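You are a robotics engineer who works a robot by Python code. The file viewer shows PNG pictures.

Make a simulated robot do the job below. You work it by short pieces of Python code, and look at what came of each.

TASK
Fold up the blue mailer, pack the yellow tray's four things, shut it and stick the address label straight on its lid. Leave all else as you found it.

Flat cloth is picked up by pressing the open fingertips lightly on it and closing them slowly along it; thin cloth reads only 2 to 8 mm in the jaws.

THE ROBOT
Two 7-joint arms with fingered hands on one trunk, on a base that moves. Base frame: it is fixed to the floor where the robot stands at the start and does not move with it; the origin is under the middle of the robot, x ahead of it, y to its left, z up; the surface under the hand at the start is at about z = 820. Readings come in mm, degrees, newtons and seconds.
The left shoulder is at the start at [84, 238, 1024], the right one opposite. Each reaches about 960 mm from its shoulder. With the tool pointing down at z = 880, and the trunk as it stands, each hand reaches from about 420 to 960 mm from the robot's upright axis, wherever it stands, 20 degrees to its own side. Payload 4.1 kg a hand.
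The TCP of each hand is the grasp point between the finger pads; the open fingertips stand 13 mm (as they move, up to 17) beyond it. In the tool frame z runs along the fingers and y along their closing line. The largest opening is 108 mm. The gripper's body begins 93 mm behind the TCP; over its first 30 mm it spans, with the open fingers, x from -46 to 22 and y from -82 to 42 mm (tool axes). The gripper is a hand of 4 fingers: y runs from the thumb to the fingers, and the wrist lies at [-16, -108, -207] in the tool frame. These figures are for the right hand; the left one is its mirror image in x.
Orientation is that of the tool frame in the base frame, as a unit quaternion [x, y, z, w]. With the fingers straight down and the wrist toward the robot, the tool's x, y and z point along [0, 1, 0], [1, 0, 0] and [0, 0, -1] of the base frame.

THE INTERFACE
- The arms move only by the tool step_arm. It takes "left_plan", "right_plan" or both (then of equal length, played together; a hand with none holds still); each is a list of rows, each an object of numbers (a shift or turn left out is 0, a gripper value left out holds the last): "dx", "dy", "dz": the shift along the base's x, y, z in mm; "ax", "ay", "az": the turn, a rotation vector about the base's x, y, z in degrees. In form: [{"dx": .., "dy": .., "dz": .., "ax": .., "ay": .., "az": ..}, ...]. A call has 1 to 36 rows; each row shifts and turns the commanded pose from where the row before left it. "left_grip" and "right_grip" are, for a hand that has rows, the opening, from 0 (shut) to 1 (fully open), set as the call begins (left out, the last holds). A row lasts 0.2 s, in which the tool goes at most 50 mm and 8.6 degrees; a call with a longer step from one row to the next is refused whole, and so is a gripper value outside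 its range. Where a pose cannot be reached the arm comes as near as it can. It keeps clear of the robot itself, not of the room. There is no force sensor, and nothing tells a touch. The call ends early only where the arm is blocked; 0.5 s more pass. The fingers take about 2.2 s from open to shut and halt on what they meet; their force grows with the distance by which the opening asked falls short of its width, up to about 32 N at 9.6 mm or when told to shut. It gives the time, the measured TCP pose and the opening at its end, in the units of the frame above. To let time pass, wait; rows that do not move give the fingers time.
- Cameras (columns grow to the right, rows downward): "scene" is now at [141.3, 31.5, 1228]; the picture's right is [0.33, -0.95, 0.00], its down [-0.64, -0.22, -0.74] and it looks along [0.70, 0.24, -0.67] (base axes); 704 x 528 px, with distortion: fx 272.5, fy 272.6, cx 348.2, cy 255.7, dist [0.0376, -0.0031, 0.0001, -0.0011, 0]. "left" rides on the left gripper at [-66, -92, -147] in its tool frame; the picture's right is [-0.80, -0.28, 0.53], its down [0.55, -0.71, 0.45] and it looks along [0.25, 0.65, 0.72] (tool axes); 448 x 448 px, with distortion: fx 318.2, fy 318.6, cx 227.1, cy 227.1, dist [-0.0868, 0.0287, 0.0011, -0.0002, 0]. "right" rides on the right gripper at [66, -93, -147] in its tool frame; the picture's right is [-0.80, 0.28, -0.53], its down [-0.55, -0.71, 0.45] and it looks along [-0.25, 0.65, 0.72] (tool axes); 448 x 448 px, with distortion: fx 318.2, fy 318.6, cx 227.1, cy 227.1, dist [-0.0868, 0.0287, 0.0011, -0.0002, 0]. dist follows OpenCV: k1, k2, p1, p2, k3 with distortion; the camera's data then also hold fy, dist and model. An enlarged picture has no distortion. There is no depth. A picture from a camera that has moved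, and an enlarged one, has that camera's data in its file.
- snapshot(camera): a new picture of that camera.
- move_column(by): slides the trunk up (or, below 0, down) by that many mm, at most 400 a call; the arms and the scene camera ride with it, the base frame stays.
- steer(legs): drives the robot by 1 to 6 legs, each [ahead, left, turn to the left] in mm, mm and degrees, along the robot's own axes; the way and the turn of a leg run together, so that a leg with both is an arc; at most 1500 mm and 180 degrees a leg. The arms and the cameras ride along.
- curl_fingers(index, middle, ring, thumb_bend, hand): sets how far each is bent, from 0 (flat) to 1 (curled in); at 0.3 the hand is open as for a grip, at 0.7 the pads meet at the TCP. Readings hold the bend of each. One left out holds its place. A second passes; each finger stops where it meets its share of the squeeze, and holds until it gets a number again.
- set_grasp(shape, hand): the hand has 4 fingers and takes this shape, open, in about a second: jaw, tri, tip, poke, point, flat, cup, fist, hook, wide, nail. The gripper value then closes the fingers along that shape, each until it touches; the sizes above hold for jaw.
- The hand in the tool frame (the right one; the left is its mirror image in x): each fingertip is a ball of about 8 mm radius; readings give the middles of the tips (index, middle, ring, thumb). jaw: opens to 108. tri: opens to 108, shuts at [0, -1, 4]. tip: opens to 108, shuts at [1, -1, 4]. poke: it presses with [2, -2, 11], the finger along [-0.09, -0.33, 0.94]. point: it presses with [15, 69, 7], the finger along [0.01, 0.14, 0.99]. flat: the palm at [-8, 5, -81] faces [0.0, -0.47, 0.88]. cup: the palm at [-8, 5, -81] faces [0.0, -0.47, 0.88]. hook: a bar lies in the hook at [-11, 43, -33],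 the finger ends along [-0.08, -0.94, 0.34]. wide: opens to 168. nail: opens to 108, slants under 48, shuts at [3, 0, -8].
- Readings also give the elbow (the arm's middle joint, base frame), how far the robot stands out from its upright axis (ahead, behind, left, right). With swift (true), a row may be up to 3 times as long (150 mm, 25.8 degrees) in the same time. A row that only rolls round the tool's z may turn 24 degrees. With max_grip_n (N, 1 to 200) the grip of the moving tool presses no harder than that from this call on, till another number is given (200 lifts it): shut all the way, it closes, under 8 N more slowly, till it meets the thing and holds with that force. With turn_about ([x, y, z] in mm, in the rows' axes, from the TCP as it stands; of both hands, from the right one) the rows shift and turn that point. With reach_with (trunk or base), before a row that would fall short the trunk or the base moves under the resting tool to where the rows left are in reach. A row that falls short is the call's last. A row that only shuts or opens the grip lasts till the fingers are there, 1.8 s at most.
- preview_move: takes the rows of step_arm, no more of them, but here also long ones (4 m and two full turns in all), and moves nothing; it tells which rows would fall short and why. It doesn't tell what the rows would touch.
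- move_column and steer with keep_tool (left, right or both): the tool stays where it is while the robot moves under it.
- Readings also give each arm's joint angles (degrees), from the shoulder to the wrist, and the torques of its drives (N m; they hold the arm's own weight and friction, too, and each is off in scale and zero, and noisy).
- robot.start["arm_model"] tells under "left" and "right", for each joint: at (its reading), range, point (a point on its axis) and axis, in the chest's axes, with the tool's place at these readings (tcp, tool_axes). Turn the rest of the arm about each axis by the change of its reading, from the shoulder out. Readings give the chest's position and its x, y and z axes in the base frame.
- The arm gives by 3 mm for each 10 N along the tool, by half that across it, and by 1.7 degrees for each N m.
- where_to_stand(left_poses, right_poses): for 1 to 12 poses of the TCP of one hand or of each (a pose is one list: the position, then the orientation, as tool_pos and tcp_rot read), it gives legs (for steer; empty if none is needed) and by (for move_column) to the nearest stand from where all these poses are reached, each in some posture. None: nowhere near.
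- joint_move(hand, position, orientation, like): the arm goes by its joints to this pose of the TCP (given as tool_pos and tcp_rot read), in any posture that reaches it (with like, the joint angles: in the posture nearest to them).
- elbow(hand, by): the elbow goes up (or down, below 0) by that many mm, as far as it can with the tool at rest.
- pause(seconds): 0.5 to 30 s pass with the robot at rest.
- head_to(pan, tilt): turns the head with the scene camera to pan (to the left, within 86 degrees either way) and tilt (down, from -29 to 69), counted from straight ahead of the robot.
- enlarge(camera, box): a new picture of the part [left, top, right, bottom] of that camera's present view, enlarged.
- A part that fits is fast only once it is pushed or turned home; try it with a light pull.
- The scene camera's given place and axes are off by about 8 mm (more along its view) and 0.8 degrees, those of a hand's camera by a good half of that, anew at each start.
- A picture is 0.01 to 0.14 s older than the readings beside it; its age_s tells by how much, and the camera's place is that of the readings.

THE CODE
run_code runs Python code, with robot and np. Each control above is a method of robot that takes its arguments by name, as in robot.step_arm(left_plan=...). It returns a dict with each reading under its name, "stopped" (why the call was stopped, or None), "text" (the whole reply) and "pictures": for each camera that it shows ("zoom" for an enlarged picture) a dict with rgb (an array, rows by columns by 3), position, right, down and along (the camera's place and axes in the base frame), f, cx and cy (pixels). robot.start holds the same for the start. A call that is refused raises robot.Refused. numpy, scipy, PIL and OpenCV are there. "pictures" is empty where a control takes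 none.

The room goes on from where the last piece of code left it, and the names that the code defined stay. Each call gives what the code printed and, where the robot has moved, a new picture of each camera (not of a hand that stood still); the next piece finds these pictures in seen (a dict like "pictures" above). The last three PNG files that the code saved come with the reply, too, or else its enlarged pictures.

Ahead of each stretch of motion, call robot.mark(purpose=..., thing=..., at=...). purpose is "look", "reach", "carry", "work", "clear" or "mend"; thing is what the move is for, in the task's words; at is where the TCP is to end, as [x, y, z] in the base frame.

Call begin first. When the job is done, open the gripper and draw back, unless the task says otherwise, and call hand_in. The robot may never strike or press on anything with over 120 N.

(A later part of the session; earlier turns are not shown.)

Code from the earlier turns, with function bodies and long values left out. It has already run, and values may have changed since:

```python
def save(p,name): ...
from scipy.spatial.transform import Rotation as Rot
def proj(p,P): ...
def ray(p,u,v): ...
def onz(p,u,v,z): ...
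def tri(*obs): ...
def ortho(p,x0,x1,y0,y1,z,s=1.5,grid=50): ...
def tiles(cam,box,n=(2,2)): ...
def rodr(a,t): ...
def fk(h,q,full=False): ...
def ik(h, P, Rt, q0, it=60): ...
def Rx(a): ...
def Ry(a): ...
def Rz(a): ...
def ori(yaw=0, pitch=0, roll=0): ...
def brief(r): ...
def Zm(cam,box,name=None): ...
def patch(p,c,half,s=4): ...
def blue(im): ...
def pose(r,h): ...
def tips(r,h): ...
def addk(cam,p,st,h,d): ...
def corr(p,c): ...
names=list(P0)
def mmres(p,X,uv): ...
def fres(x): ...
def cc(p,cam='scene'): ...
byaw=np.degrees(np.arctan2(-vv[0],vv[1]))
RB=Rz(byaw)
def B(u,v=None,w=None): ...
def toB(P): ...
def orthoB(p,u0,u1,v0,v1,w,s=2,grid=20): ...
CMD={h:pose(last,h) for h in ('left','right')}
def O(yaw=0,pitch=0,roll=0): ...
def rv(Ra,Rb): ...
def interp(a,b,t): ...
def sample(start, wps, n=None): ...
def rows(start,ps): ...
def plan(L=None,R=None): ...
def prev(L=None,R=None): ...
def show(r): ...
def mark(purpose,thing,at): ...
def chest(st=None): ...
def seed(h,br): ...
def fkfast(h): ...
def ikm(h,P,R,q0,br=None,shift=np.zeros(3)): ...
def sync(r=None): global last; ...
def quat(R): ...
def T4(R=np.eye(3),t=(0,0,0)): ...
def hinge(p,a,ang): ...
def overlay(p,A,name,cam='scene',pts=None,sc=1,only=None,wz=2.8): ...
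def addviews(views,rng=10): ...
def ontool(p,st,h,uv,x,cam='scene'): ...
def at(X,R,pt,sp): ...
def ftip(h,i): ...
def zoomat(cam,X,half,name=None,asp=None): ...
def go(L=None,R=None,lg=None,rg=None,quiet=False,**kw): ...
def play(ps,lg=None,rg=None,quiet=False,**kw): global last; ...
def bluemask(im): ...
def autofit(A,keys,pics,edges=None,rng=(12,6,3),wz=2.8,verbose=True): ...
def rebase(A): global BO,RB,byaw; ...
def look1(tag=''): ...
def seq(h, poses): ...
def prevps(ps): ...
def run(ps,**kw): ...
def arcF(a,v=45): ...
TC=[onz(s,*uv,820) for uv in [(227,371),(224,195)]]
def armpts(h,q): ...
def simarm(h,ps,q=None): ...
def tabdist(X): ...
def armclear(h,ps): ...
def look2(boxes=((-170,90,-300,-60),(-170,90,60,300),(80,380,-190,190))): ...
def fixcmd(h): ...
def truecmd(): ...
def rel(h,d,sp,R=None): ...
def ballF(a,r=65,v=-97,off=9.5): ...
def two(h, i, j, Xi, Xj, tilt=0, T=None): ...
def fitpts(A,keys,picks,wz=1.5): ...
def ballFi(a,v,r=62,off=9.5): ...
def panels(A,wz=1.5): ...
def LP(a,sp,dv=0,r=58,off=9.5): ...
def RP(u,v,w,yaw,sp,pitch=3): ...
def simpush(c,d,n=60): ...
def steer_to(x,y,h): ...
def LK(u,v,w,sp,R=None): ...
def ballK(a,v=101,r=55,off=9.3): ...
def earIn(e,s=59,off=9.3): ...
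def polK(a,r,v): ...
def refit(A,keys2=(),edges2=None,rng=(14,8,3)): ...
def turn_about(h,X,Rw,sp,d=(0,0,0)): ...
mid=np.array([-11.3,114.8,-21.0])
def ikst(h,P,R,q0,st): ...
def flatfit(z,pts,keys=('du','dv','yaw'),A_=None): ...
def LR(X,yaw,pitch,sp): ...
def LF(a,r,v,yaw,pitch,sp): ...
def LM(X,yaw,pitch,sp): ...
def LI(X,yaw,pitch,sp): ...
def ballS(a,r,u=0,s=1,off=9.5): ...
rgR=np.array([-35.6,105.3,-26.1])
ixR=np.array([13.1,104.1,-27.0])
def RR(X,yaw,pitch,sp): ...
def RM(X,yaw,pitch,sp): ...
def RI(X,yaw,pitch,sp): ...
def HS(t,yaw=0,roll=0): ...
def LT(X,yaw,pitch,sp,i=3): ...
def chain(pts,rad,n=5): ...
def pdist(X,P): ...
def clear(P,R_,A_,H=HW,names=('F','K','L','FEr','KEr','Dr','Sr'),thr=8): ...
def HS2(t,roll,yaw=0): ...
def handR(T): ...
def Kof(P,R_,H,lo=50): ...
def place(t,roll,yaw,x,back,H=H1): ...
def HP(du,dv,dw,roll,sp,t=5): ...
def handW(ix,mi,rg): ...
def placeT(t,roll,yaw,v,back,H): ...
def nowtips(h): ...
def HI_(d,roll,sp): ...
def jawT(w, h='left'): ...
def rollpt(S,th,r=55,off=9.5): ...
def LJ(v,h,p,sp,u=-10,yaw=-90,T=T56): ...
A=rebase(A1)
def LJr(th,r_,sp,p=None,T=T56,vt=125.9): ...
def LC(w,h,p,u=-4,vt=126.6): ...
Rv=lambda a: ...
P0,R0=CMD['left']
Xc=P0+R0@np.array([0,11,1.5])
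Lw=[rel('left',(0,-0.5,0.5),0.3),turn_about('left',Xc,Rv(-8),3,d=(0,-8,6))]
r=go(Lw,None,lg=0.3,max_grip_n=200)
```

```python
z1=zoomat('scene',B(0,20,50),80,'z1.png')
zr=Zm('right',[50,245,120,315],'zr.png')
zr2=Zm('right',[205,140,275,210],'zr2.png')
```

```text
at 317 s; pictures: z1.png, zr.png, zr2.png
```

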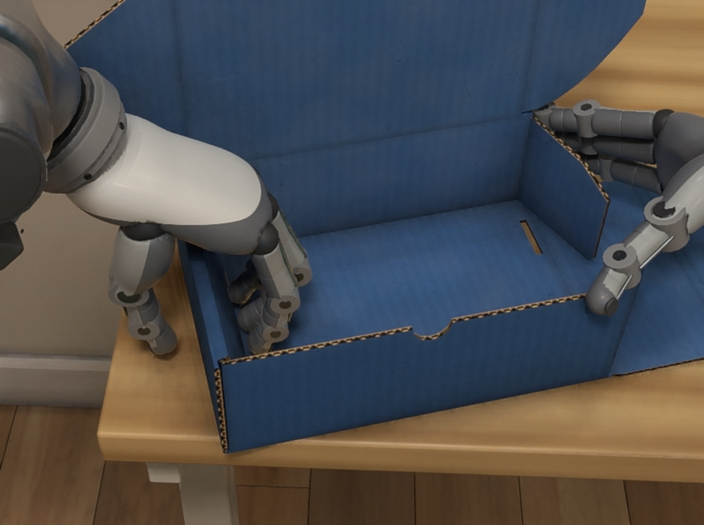

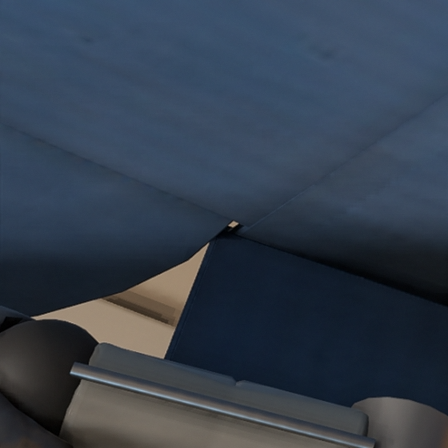

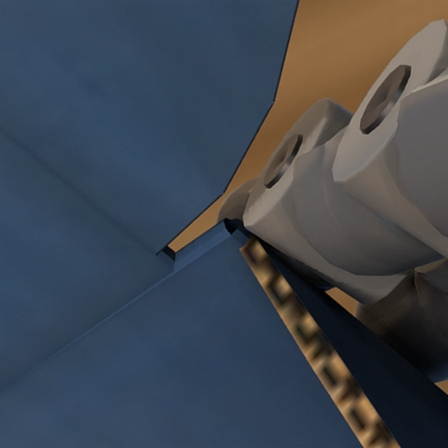

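```python
picks=[(z1,'scene','F',2,(222,362)),(z1,'scene','F',3,(229,451)),(z1,'scene','F',0,(609,376)),(z1,'scene','K',1,(532,114)),(z1,'scene','floor',1,(518,199)),(z1,'scene','KEr',3,(609,199)),(z1,'scene','KEr',1,(595,259)),(zr2,'right','K',1,(230,222)),(zr,'right','L',3,(236,228))]
A1=fitpts({**A,'K':90,'Sl':90,'Tl':73,'Il':97},['du','dv','yaw','F','K','KEr'],picks)
overlay(z1,A1,'o1.png');overlay(zr,A1,'r.png','right',sc=1.5)
```

```text
{'du': -3.1, 'dv': -0.9, 'yaw': 1.7, 'F': 93.2, 'K': 92.0, 'KEr': 65.3} [ 0.  -0.   1.2  1.1 -1.7 -0.1 -0.7  0.3  0.8  0.4  2.1  0.6 -2.1 -0.4 -0.5 -0.4  1.5 -0.2]
at 317 s; pictures: o1.png, r.png
```

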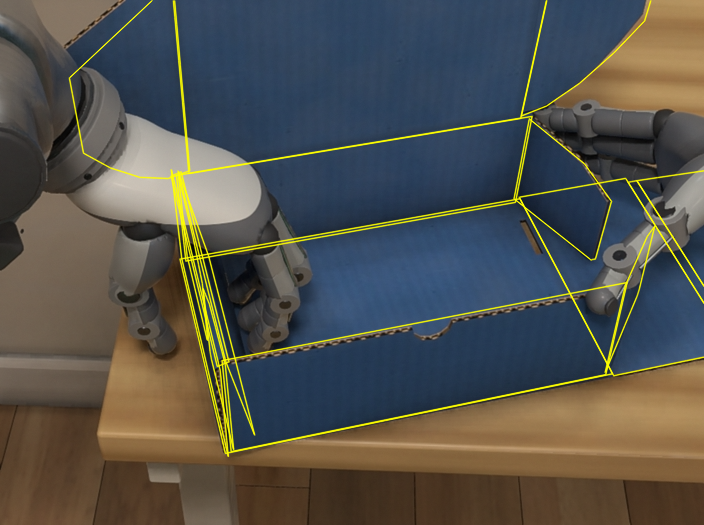

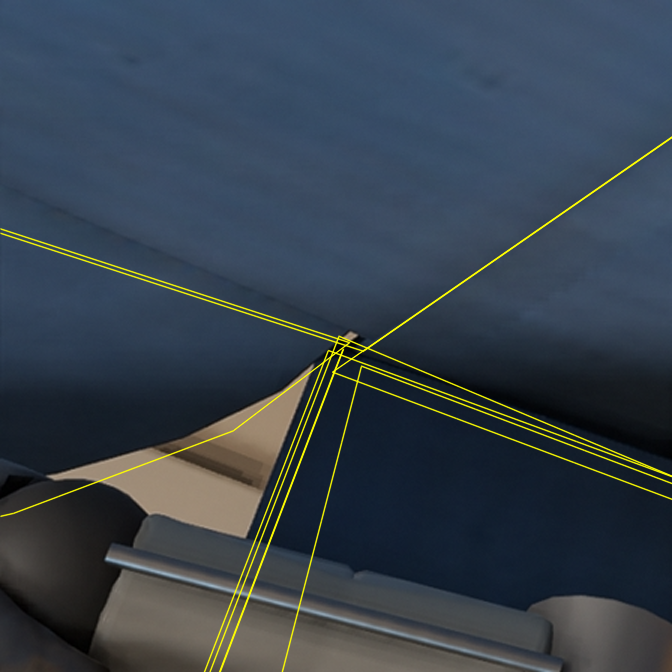

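```python
A=rebase({**A1,'F':90,'K':90})
mark('clear','blue mailer front and back walls',CMD['right'][0]+RB@np.array([8,-45,25]))
r=robot.curl_fingers(index=0.02,middle=0.02,hand='right');last=r
Rw=[rel('right',(3,0,9),5),rel('right',(6,-12,20),12),rel('right',(8,-50,30),20)]
Lw=[(B(-10,116,30),O(-90,-3),2.2)]
mark('work','blue mailer left inner wall (press out)',Lw[-1][0])
r=go(Lw,Rw,lg=0.0);print(r['left_fingertips'],r['left_bend'])
z1=zoomat('scene',B(0,20,50),80,'z1.png')
zc=zoomat('scene',B(-72,110,75),14,'zc.png')
za=zoomat('right',B(10,108,5),50,'za.png')
```

```text
t 320.6 stopped None
  left B [ -8.  114.7  27.7] err [ 2.  -1.3 -2.3] [-0.5  0.7  1.4] jaw 18.0 q [69, 37, -68, 94, 102, -82, -72]
     tips [[-30.2, 110.8, 20.4], [-14.9, 100.1, 23.7], [-10.4, 82.3, 22.5], [-5.9, 118.2, 27.7]]
  right B [   7.9 -140.2   97. ] err [ 1.3 -2.3 -1.5] [ 0.1 -0.  -0.2] fingers 169.1 q [41, 62, -50, 97, 135, -23, 23]
     tips [[106.0, -174.7, 96.6], [112.1, -175.8, 70.6], [100.8, -187.2, 50.1], [-73.9, -137.9, 103.5]]
  elbows [-78. 440. 297.] [-443. -406.  253.]
[[-6.6, 22.5, 3.2], [9.9, 13.3, 0.9], [27.7, 17.6, 0.5], [-2.1, -3.4, 0.8]] [0.6, 0.68, 0.63, 0.68]
at 321 s; pictures: scene, right, left, z1.png, zc.png, za.png
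```

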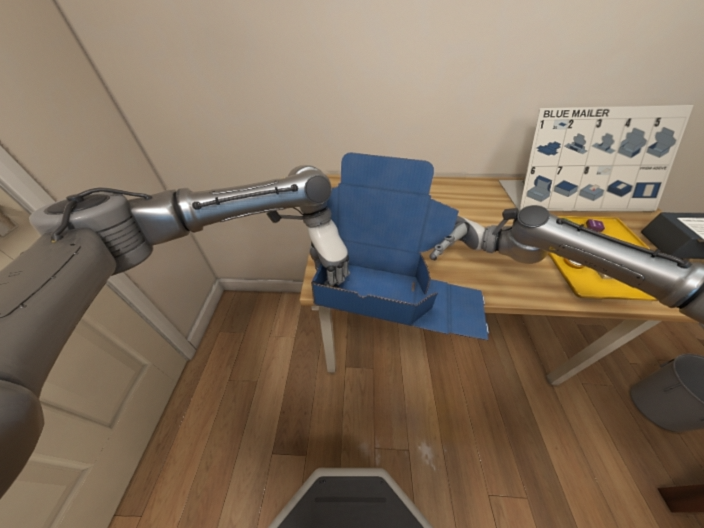

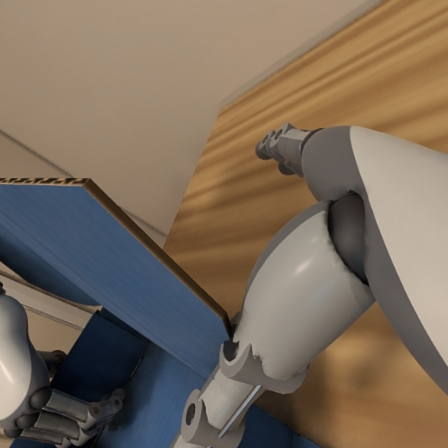

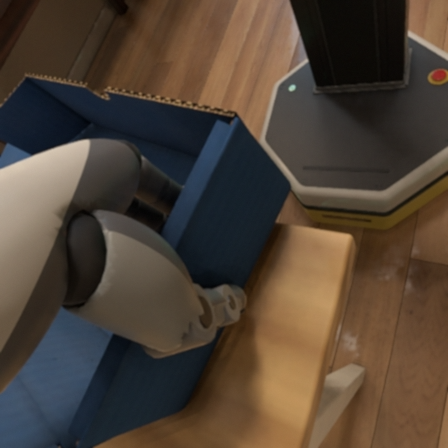

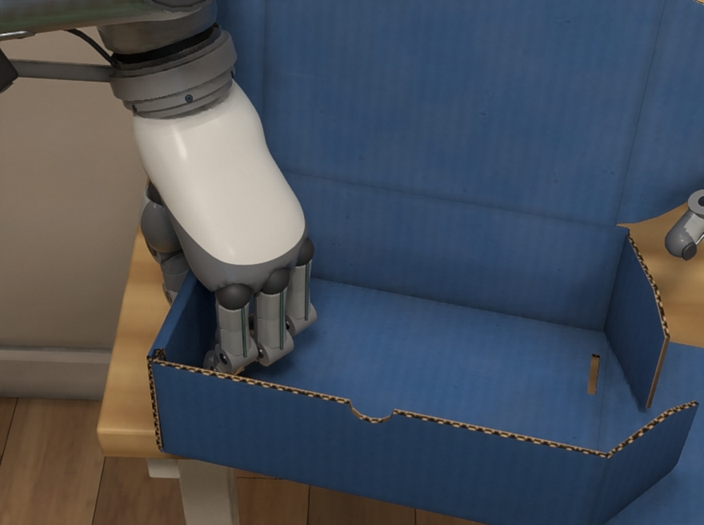

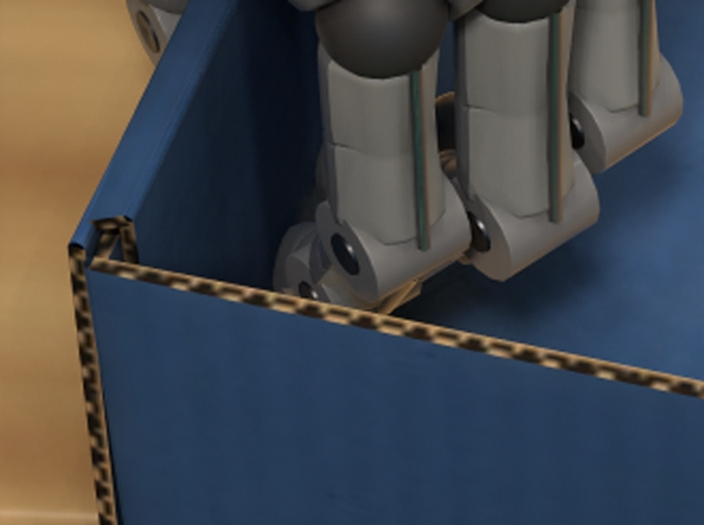

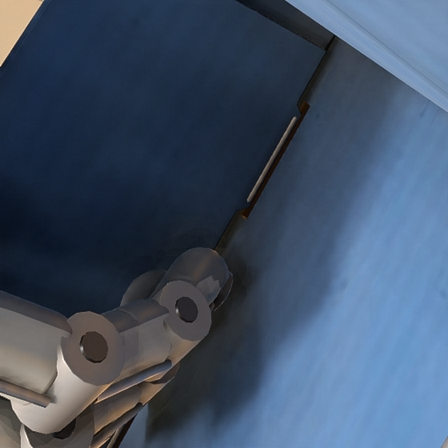

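```python
print(R0.round(2))
import types
used=set()
for k,f in list(globals().items()):
    if isinstance(f,types.FunctionType):
        def names(c):
            s=set(c.co_names)
            for x in c.co_consts:
                if hasattr(x,'co_names'): s|=names(x)
            return s
        used|={n for n in names(f.__code__) if n in globals() and not isinstance(globals()[n],(types.FunctionType,types.ModuleType))}
print(sorted(used))
print(np.round(pose(last,'left')[1],2))
```

```text
[[ 0.9   0.44 -0.08]
 [ 0.44 -0.88  0.17]
 [ 0.   -0.19 -0.98]]
['A', 'A0', 'AM', 'BO', 'C', 'CMD', 'E4', 'FREE', 'HI', 'HW', 'JL', 'LO', 'MIR', 'PX', 'R0', 'RB', 'RK', 'Rot', 'SEED', 'T', 'TA', 'TB', 'TC', 'TL', 'TLa', 'TLb', 'TO', 'V2', 'XI', 'Xi', 'byaw', 'cI', 'ci', 'cm', 'ixF', 'ixL', 'ixR', 'known', 'last', 'mid', 'midL', 'obs', 'picks', 'rgL', 'rgR', 'rho', 'robot', 'roll', 'x']
[[ 0.83 -0.56  0.08]
 [-0.56 -0.81  0.19]
 [-0.04 -0.2  -0.98]]
at 321 s; pictures: none, as the robot has not moved
```

```python
def ori(yaw=0,pitch=0,roll=0,_R=np.array([[0.,1,0],[1,0,0],[0,0,-1]])): return Rz(yaw)@Ry(-pitch)@Rx(roll)@_R
R0=ori()
_go,_run=go,run
def _guard(ps,maxturn):
    for h,p in ps.items():
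        a=max(np.linalg.norm(rv(CMD[h][1],q[1])) for q in p)
        if a>maxturn: raise RuntimeError(f'{h} would turn {a:.0f} deg')
def go(L=None,R=None,lg=None,rg=None,quiet=False,turn=30,**kw):
    _guard(plan(L,R),turn);return _go(L,R,lg,rg,quiet,**kw)
def run(ps,turn=30,**kw):
    _guard(ps,turn);return _run(ps,**kw)
ps_=robot.snapshot(camera='scene')['pictures']['scene']
z2=Zm('scene',[300,195,510,352],'z2.png')
picks=[(z1,'scene','F',2,(154,361)),(z1,'scene','F',3,(163,450)),(z1,'scene','F',1,(611,455)),(z1,'scene','K',1,(626,228)),(z1,'scene','floor',1,(604,330)),(z1,'scene','KEr',3,(666,338)),(z1,'scene','FEr',3,(697,403))]
A1=fitpts({**A,'du':-80,'dv':30,'yaw':-42,'Sl':90,'Tl':80,'Il':100,'F':88,'K':88},['du','dv','yaw','F','K','KEr','FEr'],picks)
overlay(z2,A1,'o1.png')
```

```text
{'du': -56.5, 'dv': 10.8, 'yaw': -28.2, 'F': 93.2, 'K': 83.6, 'KEr': 66.9, 'FEr': 50.6} [ 2.7  1.   3.8  1.7 -5.  -0.2 -0.6 -0.7  1.3 -2.8  0.   0.4 -2.1  2.5]
at 321 s; pictures: z2.png, o1.png
```

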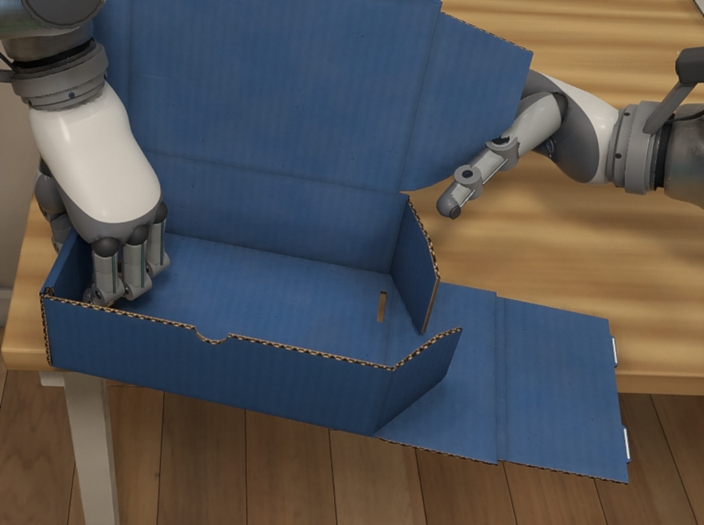

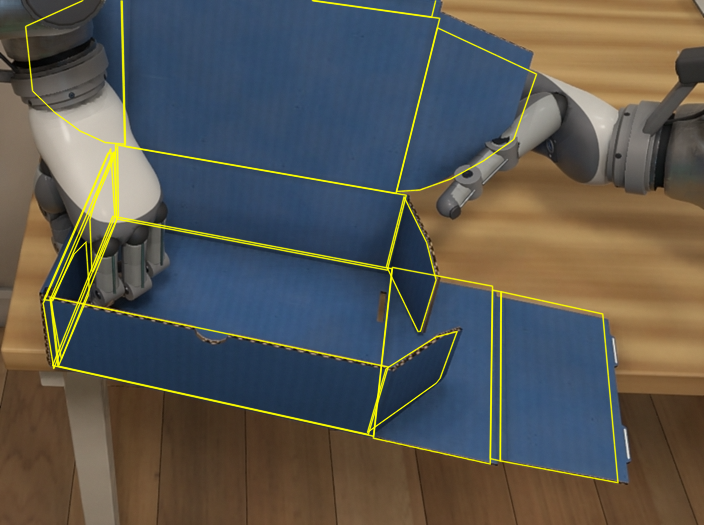

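```python
_panels=panels
def panels(A_,wz=1.5):
    Pn=_panels(A_,wz);dw,rx,ry=A_.get('dw',0),A_.get('rx',0),A_.get('ry',0)
    if dw==0 and rx==0 and ry==0: return Pn
    c=np.array([A_.get('du',0),A_.get('dv',0),0.]);Rzz=Rz(A_.get('yaw',0));M=Rzz@Rot.from_rotvec(np.radians([rx,ry,0])).as_matrix()@Rzz.T
    return {n:(P-c)@M.T+c+[0,0,dw] for n,P in Pn.items()}
picks2=picks+[(z2,'scene','Ir',2,(608,320)),(z2,'scene','Ir',1,(628,482)),(z2,'scene','Sr',2,(497,293)),(z2,'scene','Sr',1,(497,462)),(z2,'scene','F',0,(376,434)),(z2,'scene','Dr',5,(532,53)),(z2,'scene','Sl',1,(42,291))]
A2=fitpts({**A1,'dw':0,'rx':0,'ry':0},['du','dv','yaw','F','K','KEr','FEr','dw','rx','ry','Dr'],picks2)
overlay(z2,A2,'o1.png')
A=rebase(A2);print(byaw,np.round(toB(TC),0))
for h in ('left','right'): print(h,toB(tips(last,h)).round(1),(RB.T@pose(last,h)[1]).round(2))
```

```text
{'du': -64.2, 'dv': 13.0, 'yaw': -28.0, 'F': 86.9, 'K': 85.0, 'KEr': 69.3, 'FEr': 52.6, 'dw': 9.1, 'rx': 0.0, 'ry': 4.4, 'Dr': -17.3} [-0.4  0.1  1.6  0.  -1.  -0.3  1.2  0.3  2.7  1.3  0.   0.1  1.5 -1.9 -1.7 -0.5  0.5  0.5 -2.1 -0.9  0.7  1.  -2.2  0.2  0.4 -0.3 -1.1  0.4]
-0.014416113005459863 [[ -63.  160.    0.]
 [ 524.  279.    0.]
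 [ 164. -934.    0.]]
left [[-16.  102.3  20.4]
 [  2.6 100.   23.7]
 [ 14.8  86.5  22.5]
 [  2.  120.2  27.7]] [[ 0.83 -0.56  0.08]
 [-0.56 -0.81  0.19]
 [-0.04 -0.2  -0.98]]
right [[ 238.4  -85.7   96.6]
 [ 244.3  -83.8   70.6]
 [ 239.7  -99.1   50.1]
 [  62.3 -137.8  103.5]] [[ 0.09  0.93 -0.37]
 [ 0.27  0.33  0.9 ]
 [ 0.96 -0.18 -0.22]]
at 321 s; pictures: o1.png
```

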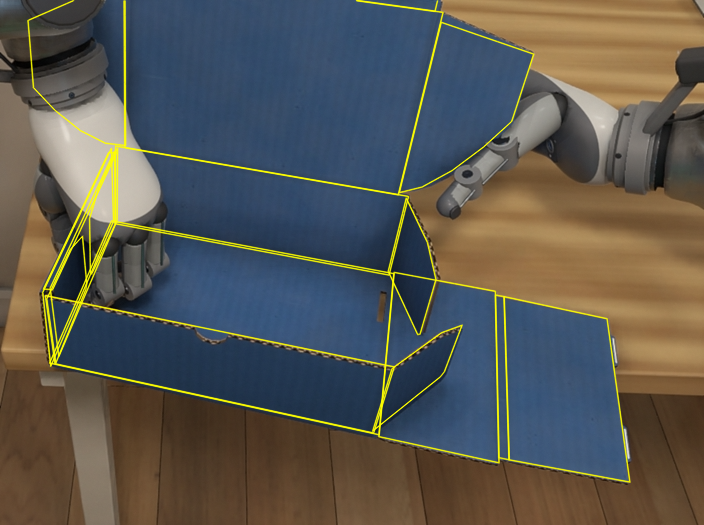

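```python
Tl=np.array(last['left_fingertips']);cpt=np.array([3.,8,1])
print(toB(pose(last,'left')[0]+pose(last,'left')[1]@cpt).round(1),toB(CMD['left'][0]+CMD['left'][1]@cpt).round(1))
Lw=[at(B(-1,110,17),O(-90,0),cpt,2)]
mark('mend','blue mailer (set down square)',Lw[-1][0])
r=go(Lw,None,turn=40,quiet=True)
Rw=[rel('right',(-8,-45,5),18),rel('right',(-25,-110,10),35)]
r=go(None,Rw)
z2=Zm('scene',[300,195,510,352],'z2.png')
zc=zoomat('scene',B(-72,110,75),14,'zc.png')
```

```text
[ -0.2 108.2  25. ] [ -2.7 108.5  27.2]
t 324.7 stopped None
  left B [ -1.2 117.8  20.2] err [ 2.8 -0.2  2.2] [-0.1  0.1  0.1] jaw 15.6 q [60, 46, -64, 101, 99, -62, -46]
     tips [[-11.1, 100.8, 18.2], [7.8, 102.0, 19.2], [25.3, 102.1, 20.6], [-3.8, 121.4, 19.3]]
  right B [ 109.7 -211.9  107.7] err [ 1.4 -2.  -0.8] [-0.   0.1 -0.1] fingers 171.3 q [27, 70, -34, 98, 141, -35, 16]
     tips [[213.6, -195.6, 105.7], [218.3, -194.2, 81.1], [213.7, -209.6, 60.6], [35.2, -250.2, 114.4]]
  elbows [-265.  427.  269.] [-196. -605.  262.]
at 325 s; pictures: scene, right, left, z2.png, zc.png
```

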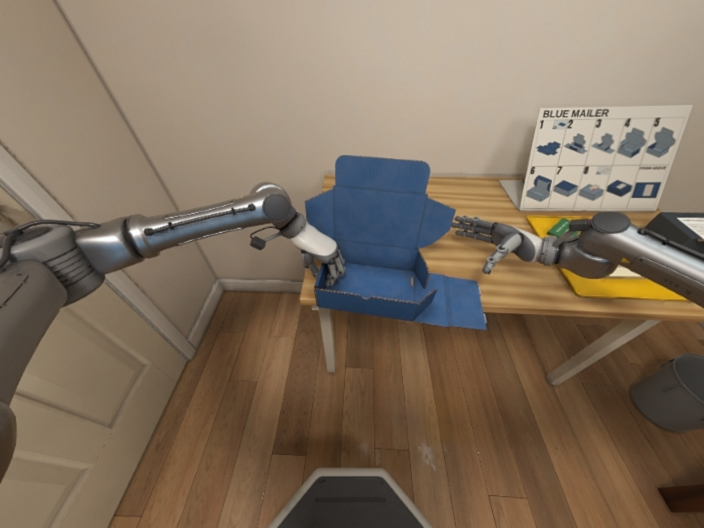

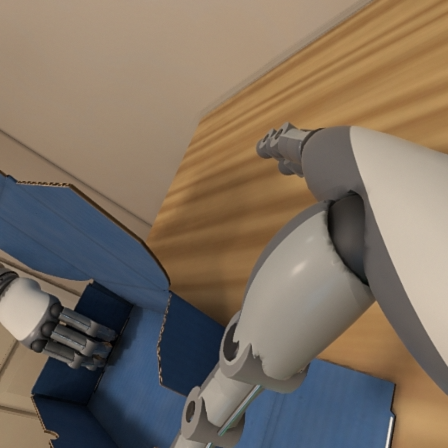

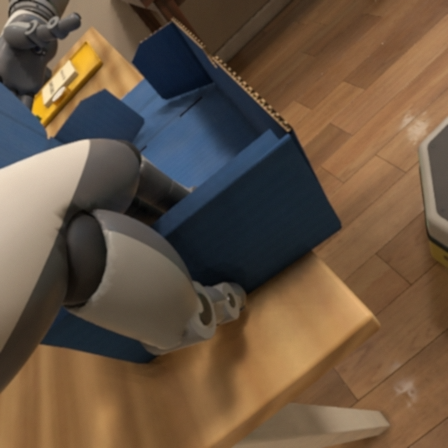

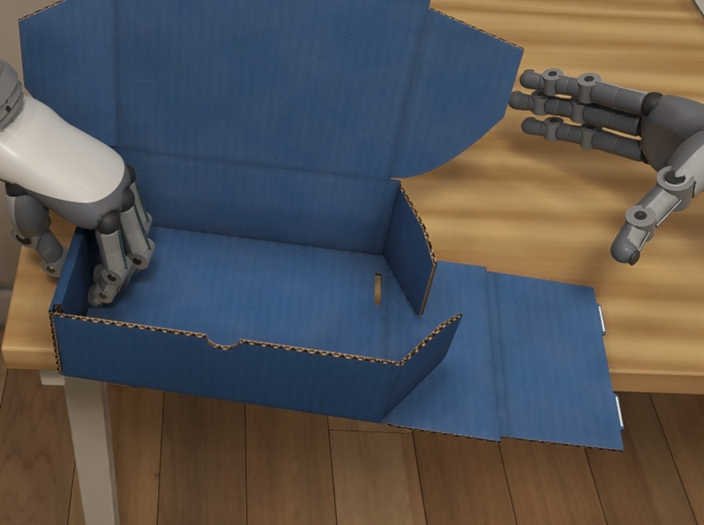

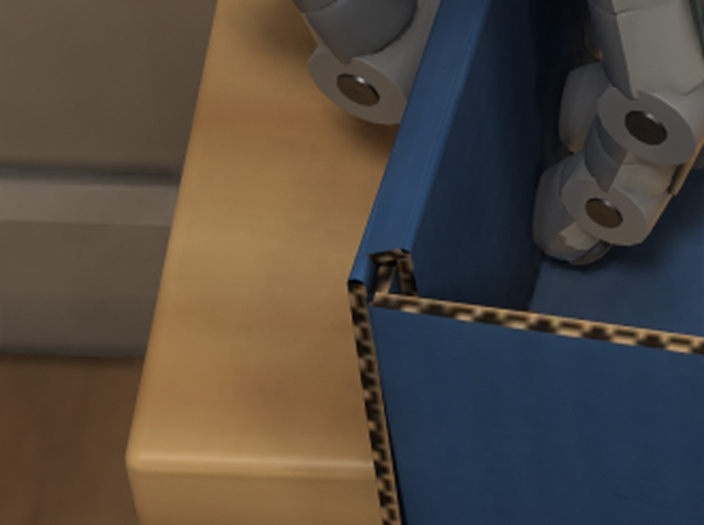

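```python
def boxfit(z,pts,keys=('du','dv','yaw','F','K'),extra=(),**kw):
    return fitpts({**A,'dw':0,'rx':0,'ry':0,**kw},list(keys),[(z,'scene',n,i,uv) for (n,i),uv in pts.items()]+list(extra))
A1=boxfit(z2,{('Ir',2):(594,287),('Ir',1):(624,449),('Sr',2):(486,267),('Sr',1):(499,440),('F',0):(384,422),('F',1):(403,364),('F',2):(55,314),('F',3):(63,373),('K',1):(398,180),('floor',1):(386,255),('KEr',3):(436,264),('FEr',3):(461,315)},('du','dv','yaw','F','K','KEr','FEr'))
A=rebase(A1);print(byaw,np.round(toB(TC),0),toB(tips(last,'left')).round(1))
Xc=CMD['left'][0]+CMD['left'][1]@np.array([3,8,1.])
Lw=[turn_about('left',Xc,Rv(6),4,d=(0,0,-6)),turn_about('left',Xc,Rv(12),3,d=(0,0,-12))]
mark('work','blue mailer left inner wall (press down)',Lw[-1][0])
r=go(Lw,None);print(r['left_fingertips'])
zc=zoomat('scene',B(-72,110,75),14,'zc.png')
za=zoomat('right',B(10,108,5),38,'za.png')
```

```text
{'du': 11.1, 'dv': -0.3, 'yaw': 4.4, 'F': 87.1, 'K': 83.9, 'KEr': 68.3, 'FEr': 52.5} [-1.   0.1 -0.1  0.6 -0.6 -0.1  1.3  0.4 -2.6 -0.9 -1.5 -0.5 -0.2  0.6  1.8  0.9  1.4  0.5  0.6  0.7 -0.  -0.3  1.1 -1.5]
4.386258355265143 [[ -62.  165.    0.]
 [ 533.  239.    0.]
 [  81. -943.    0.]] [[-14.4 102.5  18.2]
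 [  4.5 102.2  19.2]
 [ 22.  101.   20.6]
 [ -5.5 122.5  19.3]]
t 326.0 stopped None
  left B [ -5.4 117.   19.4] err [ 0.6 -1.7 11.7] [-0.5 -0.7  0.2] jaw 14.4 q [65, 43, -69, 103, 90, -66, -36]
     tips [[-15.6, 103.2, 14.1], [3.3, 101.5, 15.9], [21.0, 101.6, 17.4], [-7.6, 121.7, 19.3]]
  right B [  82.2 -216.8  108.1] err [ 1.4 -0.3 -0.4] [-0.   0.  -0.1] fingers 171.3 q [27, 70, -34, 98, 141, -35, 16]
     tips [[187.0, -208.6, 106.3], [191.9, -207.5, 81.7], [186.2, -222.5, 61.2], [5.0, -249.2, 114.6]]
  elbows [-222.  423.  284.] [-256. -586.  257.]
[[-9.2, 15.2, 2.4], [9.8, 15.2, 0.5], [27.5, 13.5, -0.8], [-2.5, -4.5, 1.0]]
at 326 s; pictures: scene, left, zc.png, za.png
```

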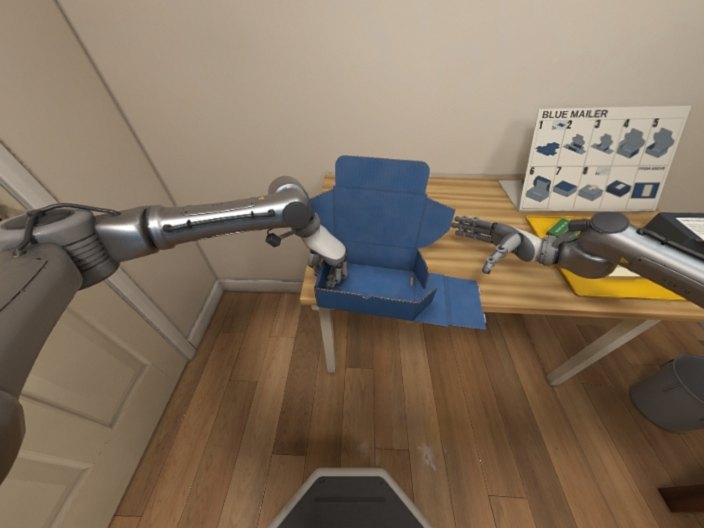

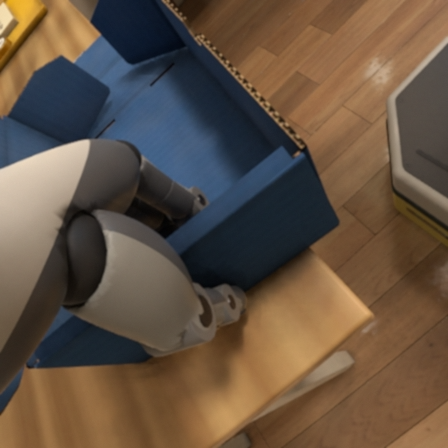

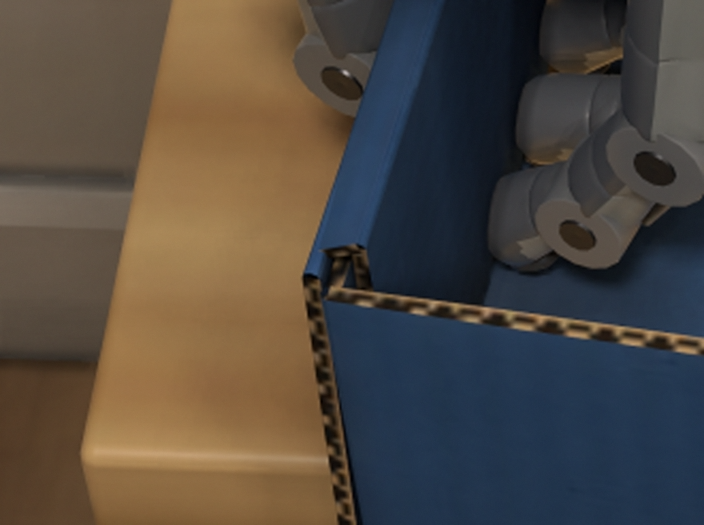

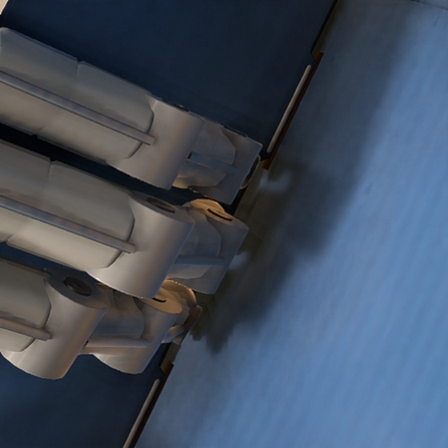

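```python
za=zoomat('right',B(41,108,3),19,'za.png')
zb=zoomat('scene',B(41,-109,3),14,'zb.png')
zl=zoomat('left',B(-41,-109,3),25,'zl.png')
print(za['f'],zb['f'],zl['f'])
```

```text
3580.5 4309.1 2646.5
at 326 s; pictures: za.png, zb.png, zl.png
```

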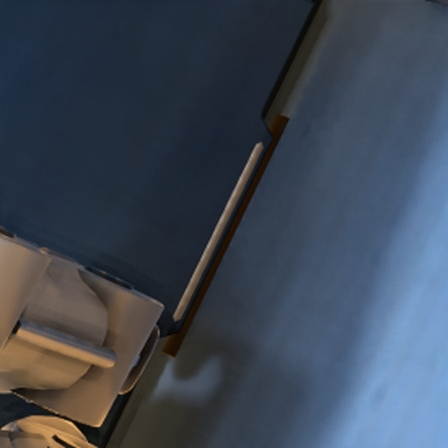

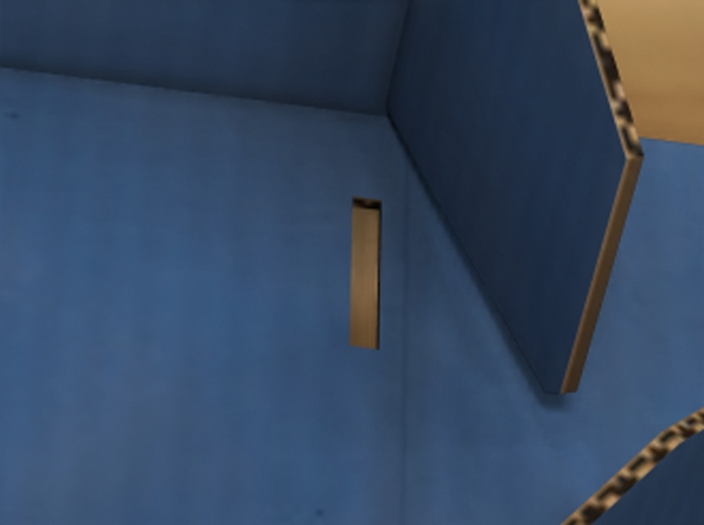

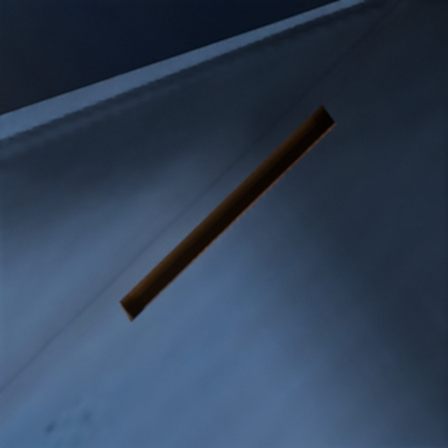

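```python
def bp(p,cam,uv,w=2.8): return toB(onz(cc(p,cam),uv[0],uv[1],820+w)).round(1)
print('right slot',[bp(zb,'scene',uv) for uv in [(353,198),(381,201),(351,347),(379,349),(403,300),(387,115)]])
print('left: slot inner',[bp(za,'right',uv) for uv in [(289,119),(175,356)]],'slot end far',bp(za,'right',(277,114)),'tab edge',[bp(za,'right',uv) for uv in [(272,140),(180,332)]],'wall edge',[bp(za,'right',uv) for uv in [(262,117),(312,3)]])
o,d=ray(cc(za,'right'),230,230);print((d@RB).round(2))
```

```text
right slot [array([  55.6, -106.8,    2.8]), array([  55.7, -111.4,    2.8]), array([  23.7, -106.9,    2.8]), array([  24. , -111.4,    2.8]), array([  35. , -115.2,    2.8]), array([  75.2, -112.3,    2.8])]
left: slot inner [array([ 56.3, 105.8,   2.8]), array([ 24.8, 105.9,   2.8])] slot end far [ 56.4 110.    2.8] tab edge [array([ 53.2, 107.8,   2.8]), array([ 27.6, 107.8,   2.8])] wall edge [array([ 55.4, 114. ,   2.8]), array([ 71.2, 115.4,   2.8])]
[-0.01  0.91 -0.41]
at 326 s; pictures: none, as the robot has not moved
```

```python
r=robot.set_grasp(shape='flat',hand='right');last=r
Rm_=lambda f:interp((np.zeros(3),CMD['right'][1]),(np.zeros(3),O(78,0)),f)[1]
Rw=[at(B(115,-222,115),Rm_(.35),mid,40),at(B(30,-170,135),Rm_(.7),mid,40),at(B(-45,-10,135),Rm_(.95),mid,42),RM((-60,95,115),78,0,32),RM((-60,111,98),78,0,14)]
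ps=plan(None,Rw);o=simarm('right',ps['right']);print(np.array([q for q,_ in o]).round()[::3],armclear('right',ps['right'])[0])
print(prev(None,Rw)[1][:400])
```

```text
[[ 19.  64. -20. 100. 125. -45.  21.]
 [ 12.  58.  -3. 106. 111. -64.  12.]
 [ 11.  60.  -3. 115. 105. -70.   1.]
 [ 14.  65. -10. 128.  96. -67.  -3.]
 [ 31.  55. -31. 141.  71. -74.  10.]
 [ 41.  44. -47. 137.  57. -77.  17.]] 169
every row is in reach
right fingertips at the last pose, as now bent (base frame): [[185.0, 724.0, 923.0], [210.0, 731.0, 918.0], [232.0, 719.0, 923.0], [177.0, 669.0, 921.0]]
at 327 s; pictures: scene, right
```

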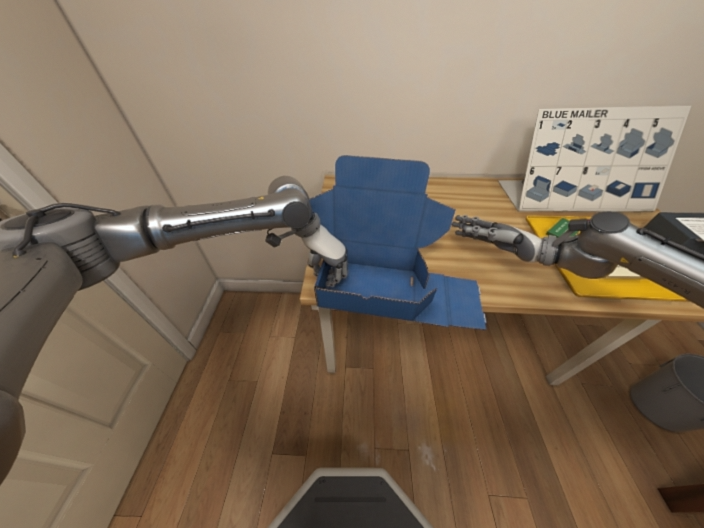

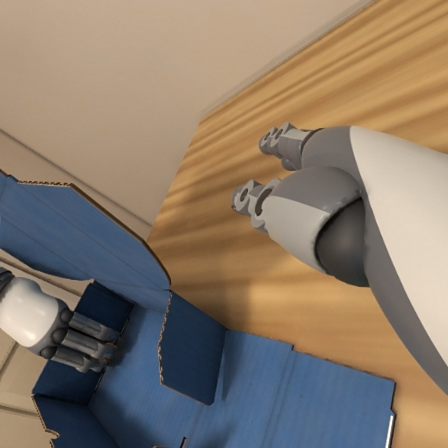

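```python
Xc=CMD['left'][0]+CMD['left'][1]@np.array([3,8,1.])
Lw=[turn_about('left',Xc,Rv(-12),1,d=(0,0,5))]
mark('reach','blue mailer left wall top',Rw[-1][0])
r=go(Lw,Rw,turn=130)
zl=zoomat('left',B(-60,112,85),60,'zl.png')
zr=zoomat('right',B(-60,112,85),60,'zr.png')
```

```text
t 331.8 stopped None
  left B [ -3.5 118.7  17.7] err [ 2.5 -0.4  6.7] [-0.6  0.  -0.1] jaw 14.3 q [60, 45, -64, 101, 100, -62, -47]
     tips [[-14.2, 102.6, 15.0], [4.9, 102.3, 16.0], [23.3, 101.5, 18.0], [-4.9, 120.6, 17.5]]
  right B [-92.9   1.1  76.7] err [ 2.   0.1 -0.3] [0.1 0.1 0. ] flat 0.0 q [48, 46, -58, 136, 54, -68, 23]
     tips [[-83.5, 104.9, 103.5], [-58.3, 109.6, 98.8], [-36.6, 97.0, 102.7], [-95.1, 55.6, 106.7]]
  elbows [-243.  445.  268.] [-140. -443.  213.]
at 332 s; pictures: scene, right, left, zl.png, zr.png
```

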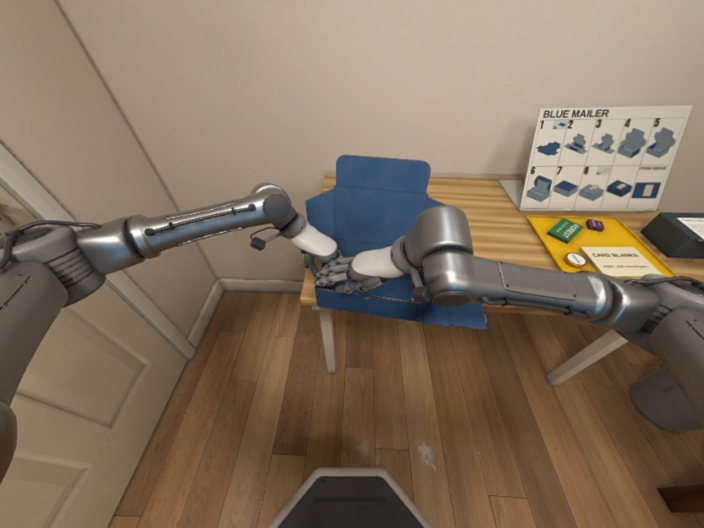

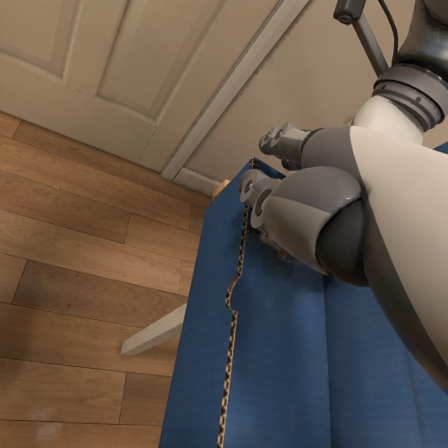

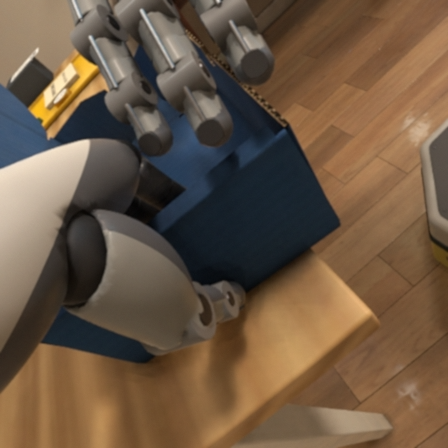

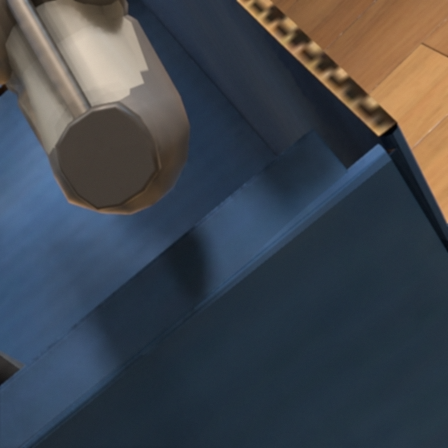

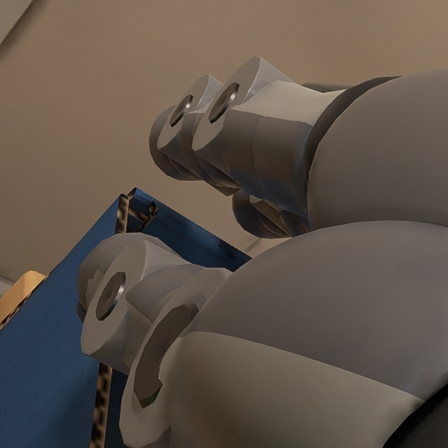

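```python
Rw=[RM((-61,113.5,91),78,0,6),RM((-61,113.5,79),78,0,3)]
mark('work','blue mailer left wall top (press down)',Rw[-1][0])
r=go(None,Rw);print(r['right_fingertips'])
zl=zoomat('left',B(-60,112,85),60,'zl.png')
zc=zoomat('scene',B(-72,110,75),14,'zc.png')
zr=zoomat('right',B(-72,112,80),30,'zr.png')
```

```text
t 333.4 stopped None
  left B [ -3.5 118.7  17.7] err [ 2.5 -0.4  6.7] [-0.6  0.  -0.1] jaw 14.3 q [60, 45, -64, 101, 100, -62, -47]
     tips [[-14.2, 102.6, 15.0], [4.9, 102.3, 16.0], [23.3, 101.5, 18.0], [-4.9, 120.6, 17.5]]
  right B [-94.7   4.5  59.4] err [1.2 0.9 1.4] [ 1.  -0.1  0. ] flat 0.0 q [46, 46, -60, 135, 50, -66, 22]
     tips [[-85.3, 107.8, 87.9], [-59.5, 117.7, 85.1], [-38.5, 99.9, 87.1], [-97.0, 58.5, 90.3]]
  elbows [-243.  445.  268.] [-143. -440.  198.]
[[12.3, 103.5, -26.6], [-10.9, 118.5, -23.6], [-35.2, 105.5, -25.9], [13.5, 52.9, -29.9]]
at 333 s; pictures: scene, right, zl.png, zc.png, zr.png
```

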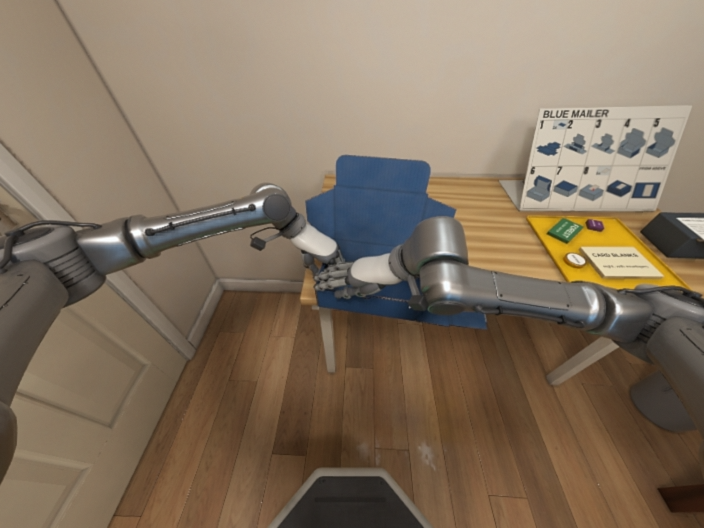

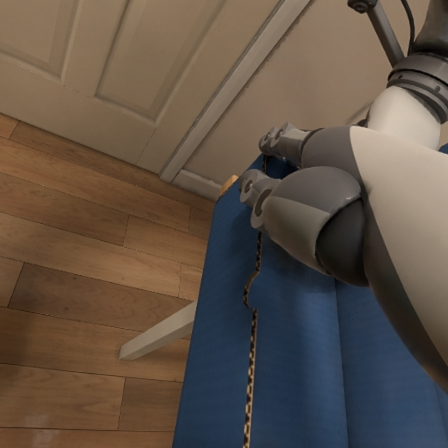

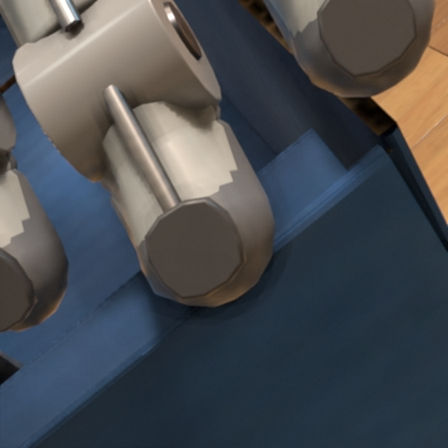

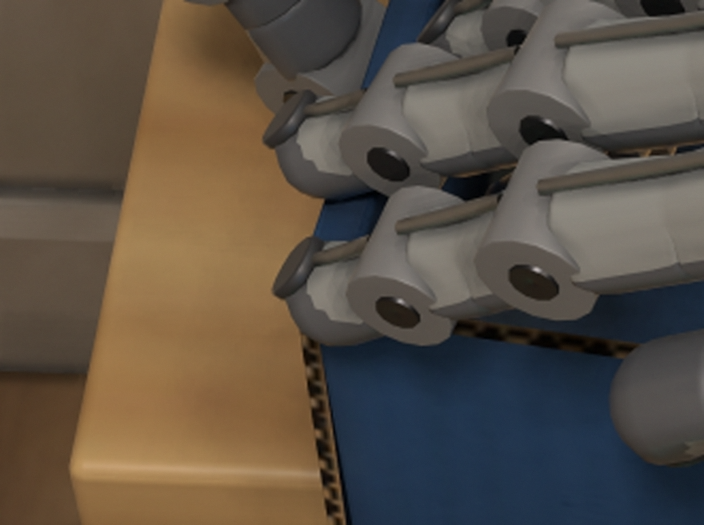

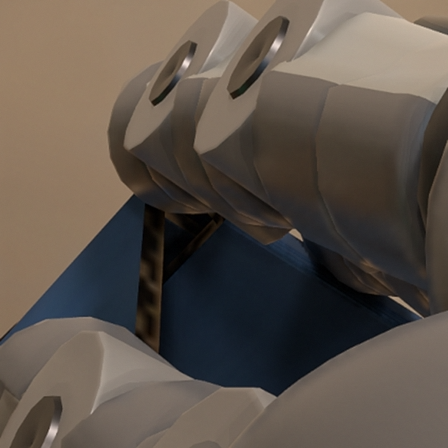

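```python
Rp_=Rot.from_rotvec(-O(78,0)[:,1]*np.radians(-10)).as_matrix()@O(78,0)
print([round(float((Rp_@(t-mid))[2]),1) for t in (ixR,rgR)])
Rw=[at(B(-60,108,92),Rp_,mid,9),at(B(-60,106.5,88),Rp_,mid,5),at(B(-60,105.5,72),Rp_,mid,4)]
assert (Rp_@(ixR-mid))[2]>8
r=go(None,Rw);print(r['right_fingertips'])
zl=zoomat('left',B(-60,112,85),60,'zl.png')
zc=zoomat('scene',B(-72,110,75),14,'zc.png')
zr=zoomat('right',B(-72,112,80),30,'zr.png')
```

```text
[10.1, 0.8]
t 335.4 stopped None
  left B [ -3.8 118.8  18.4] err [ 2.2 -0.2  7.4] [-0.6  0.   0. ] jaw 14.4 q [60, 45, -63, 101, 100, -61, -47]
     tips [[-14.4, 102.7, 15.7], [4.6, 102.4, 16.7], [23.0, 101.6, 18.7], [-5.8, 121.8, 17.9]]
  right B [-97.9  -2.8  56.5] err [0.4 0.9 3.2] [ 1.7 -0.6  0.2] flat 0.0 q [45, 48, -56, 131, 64, -61, 18]
     tips [[-84.4, 99.1, 88.0], [-61.1, 108.4, 82.6], [-38.3, 91.8, 79.3], [-95.4, 49.7, 89.9]]
  elbows [-245.  444.  265.] [-149. -455.  202.]
[[12.3, 103.5, -26.6], [-9.3, 117.2, -24.4], [-35.2, 105.5, -25.9], [13.5, 52.9, -29.9]]
at 335 s; pictures: scene, right, zl.png, zc.png, zr.png
```

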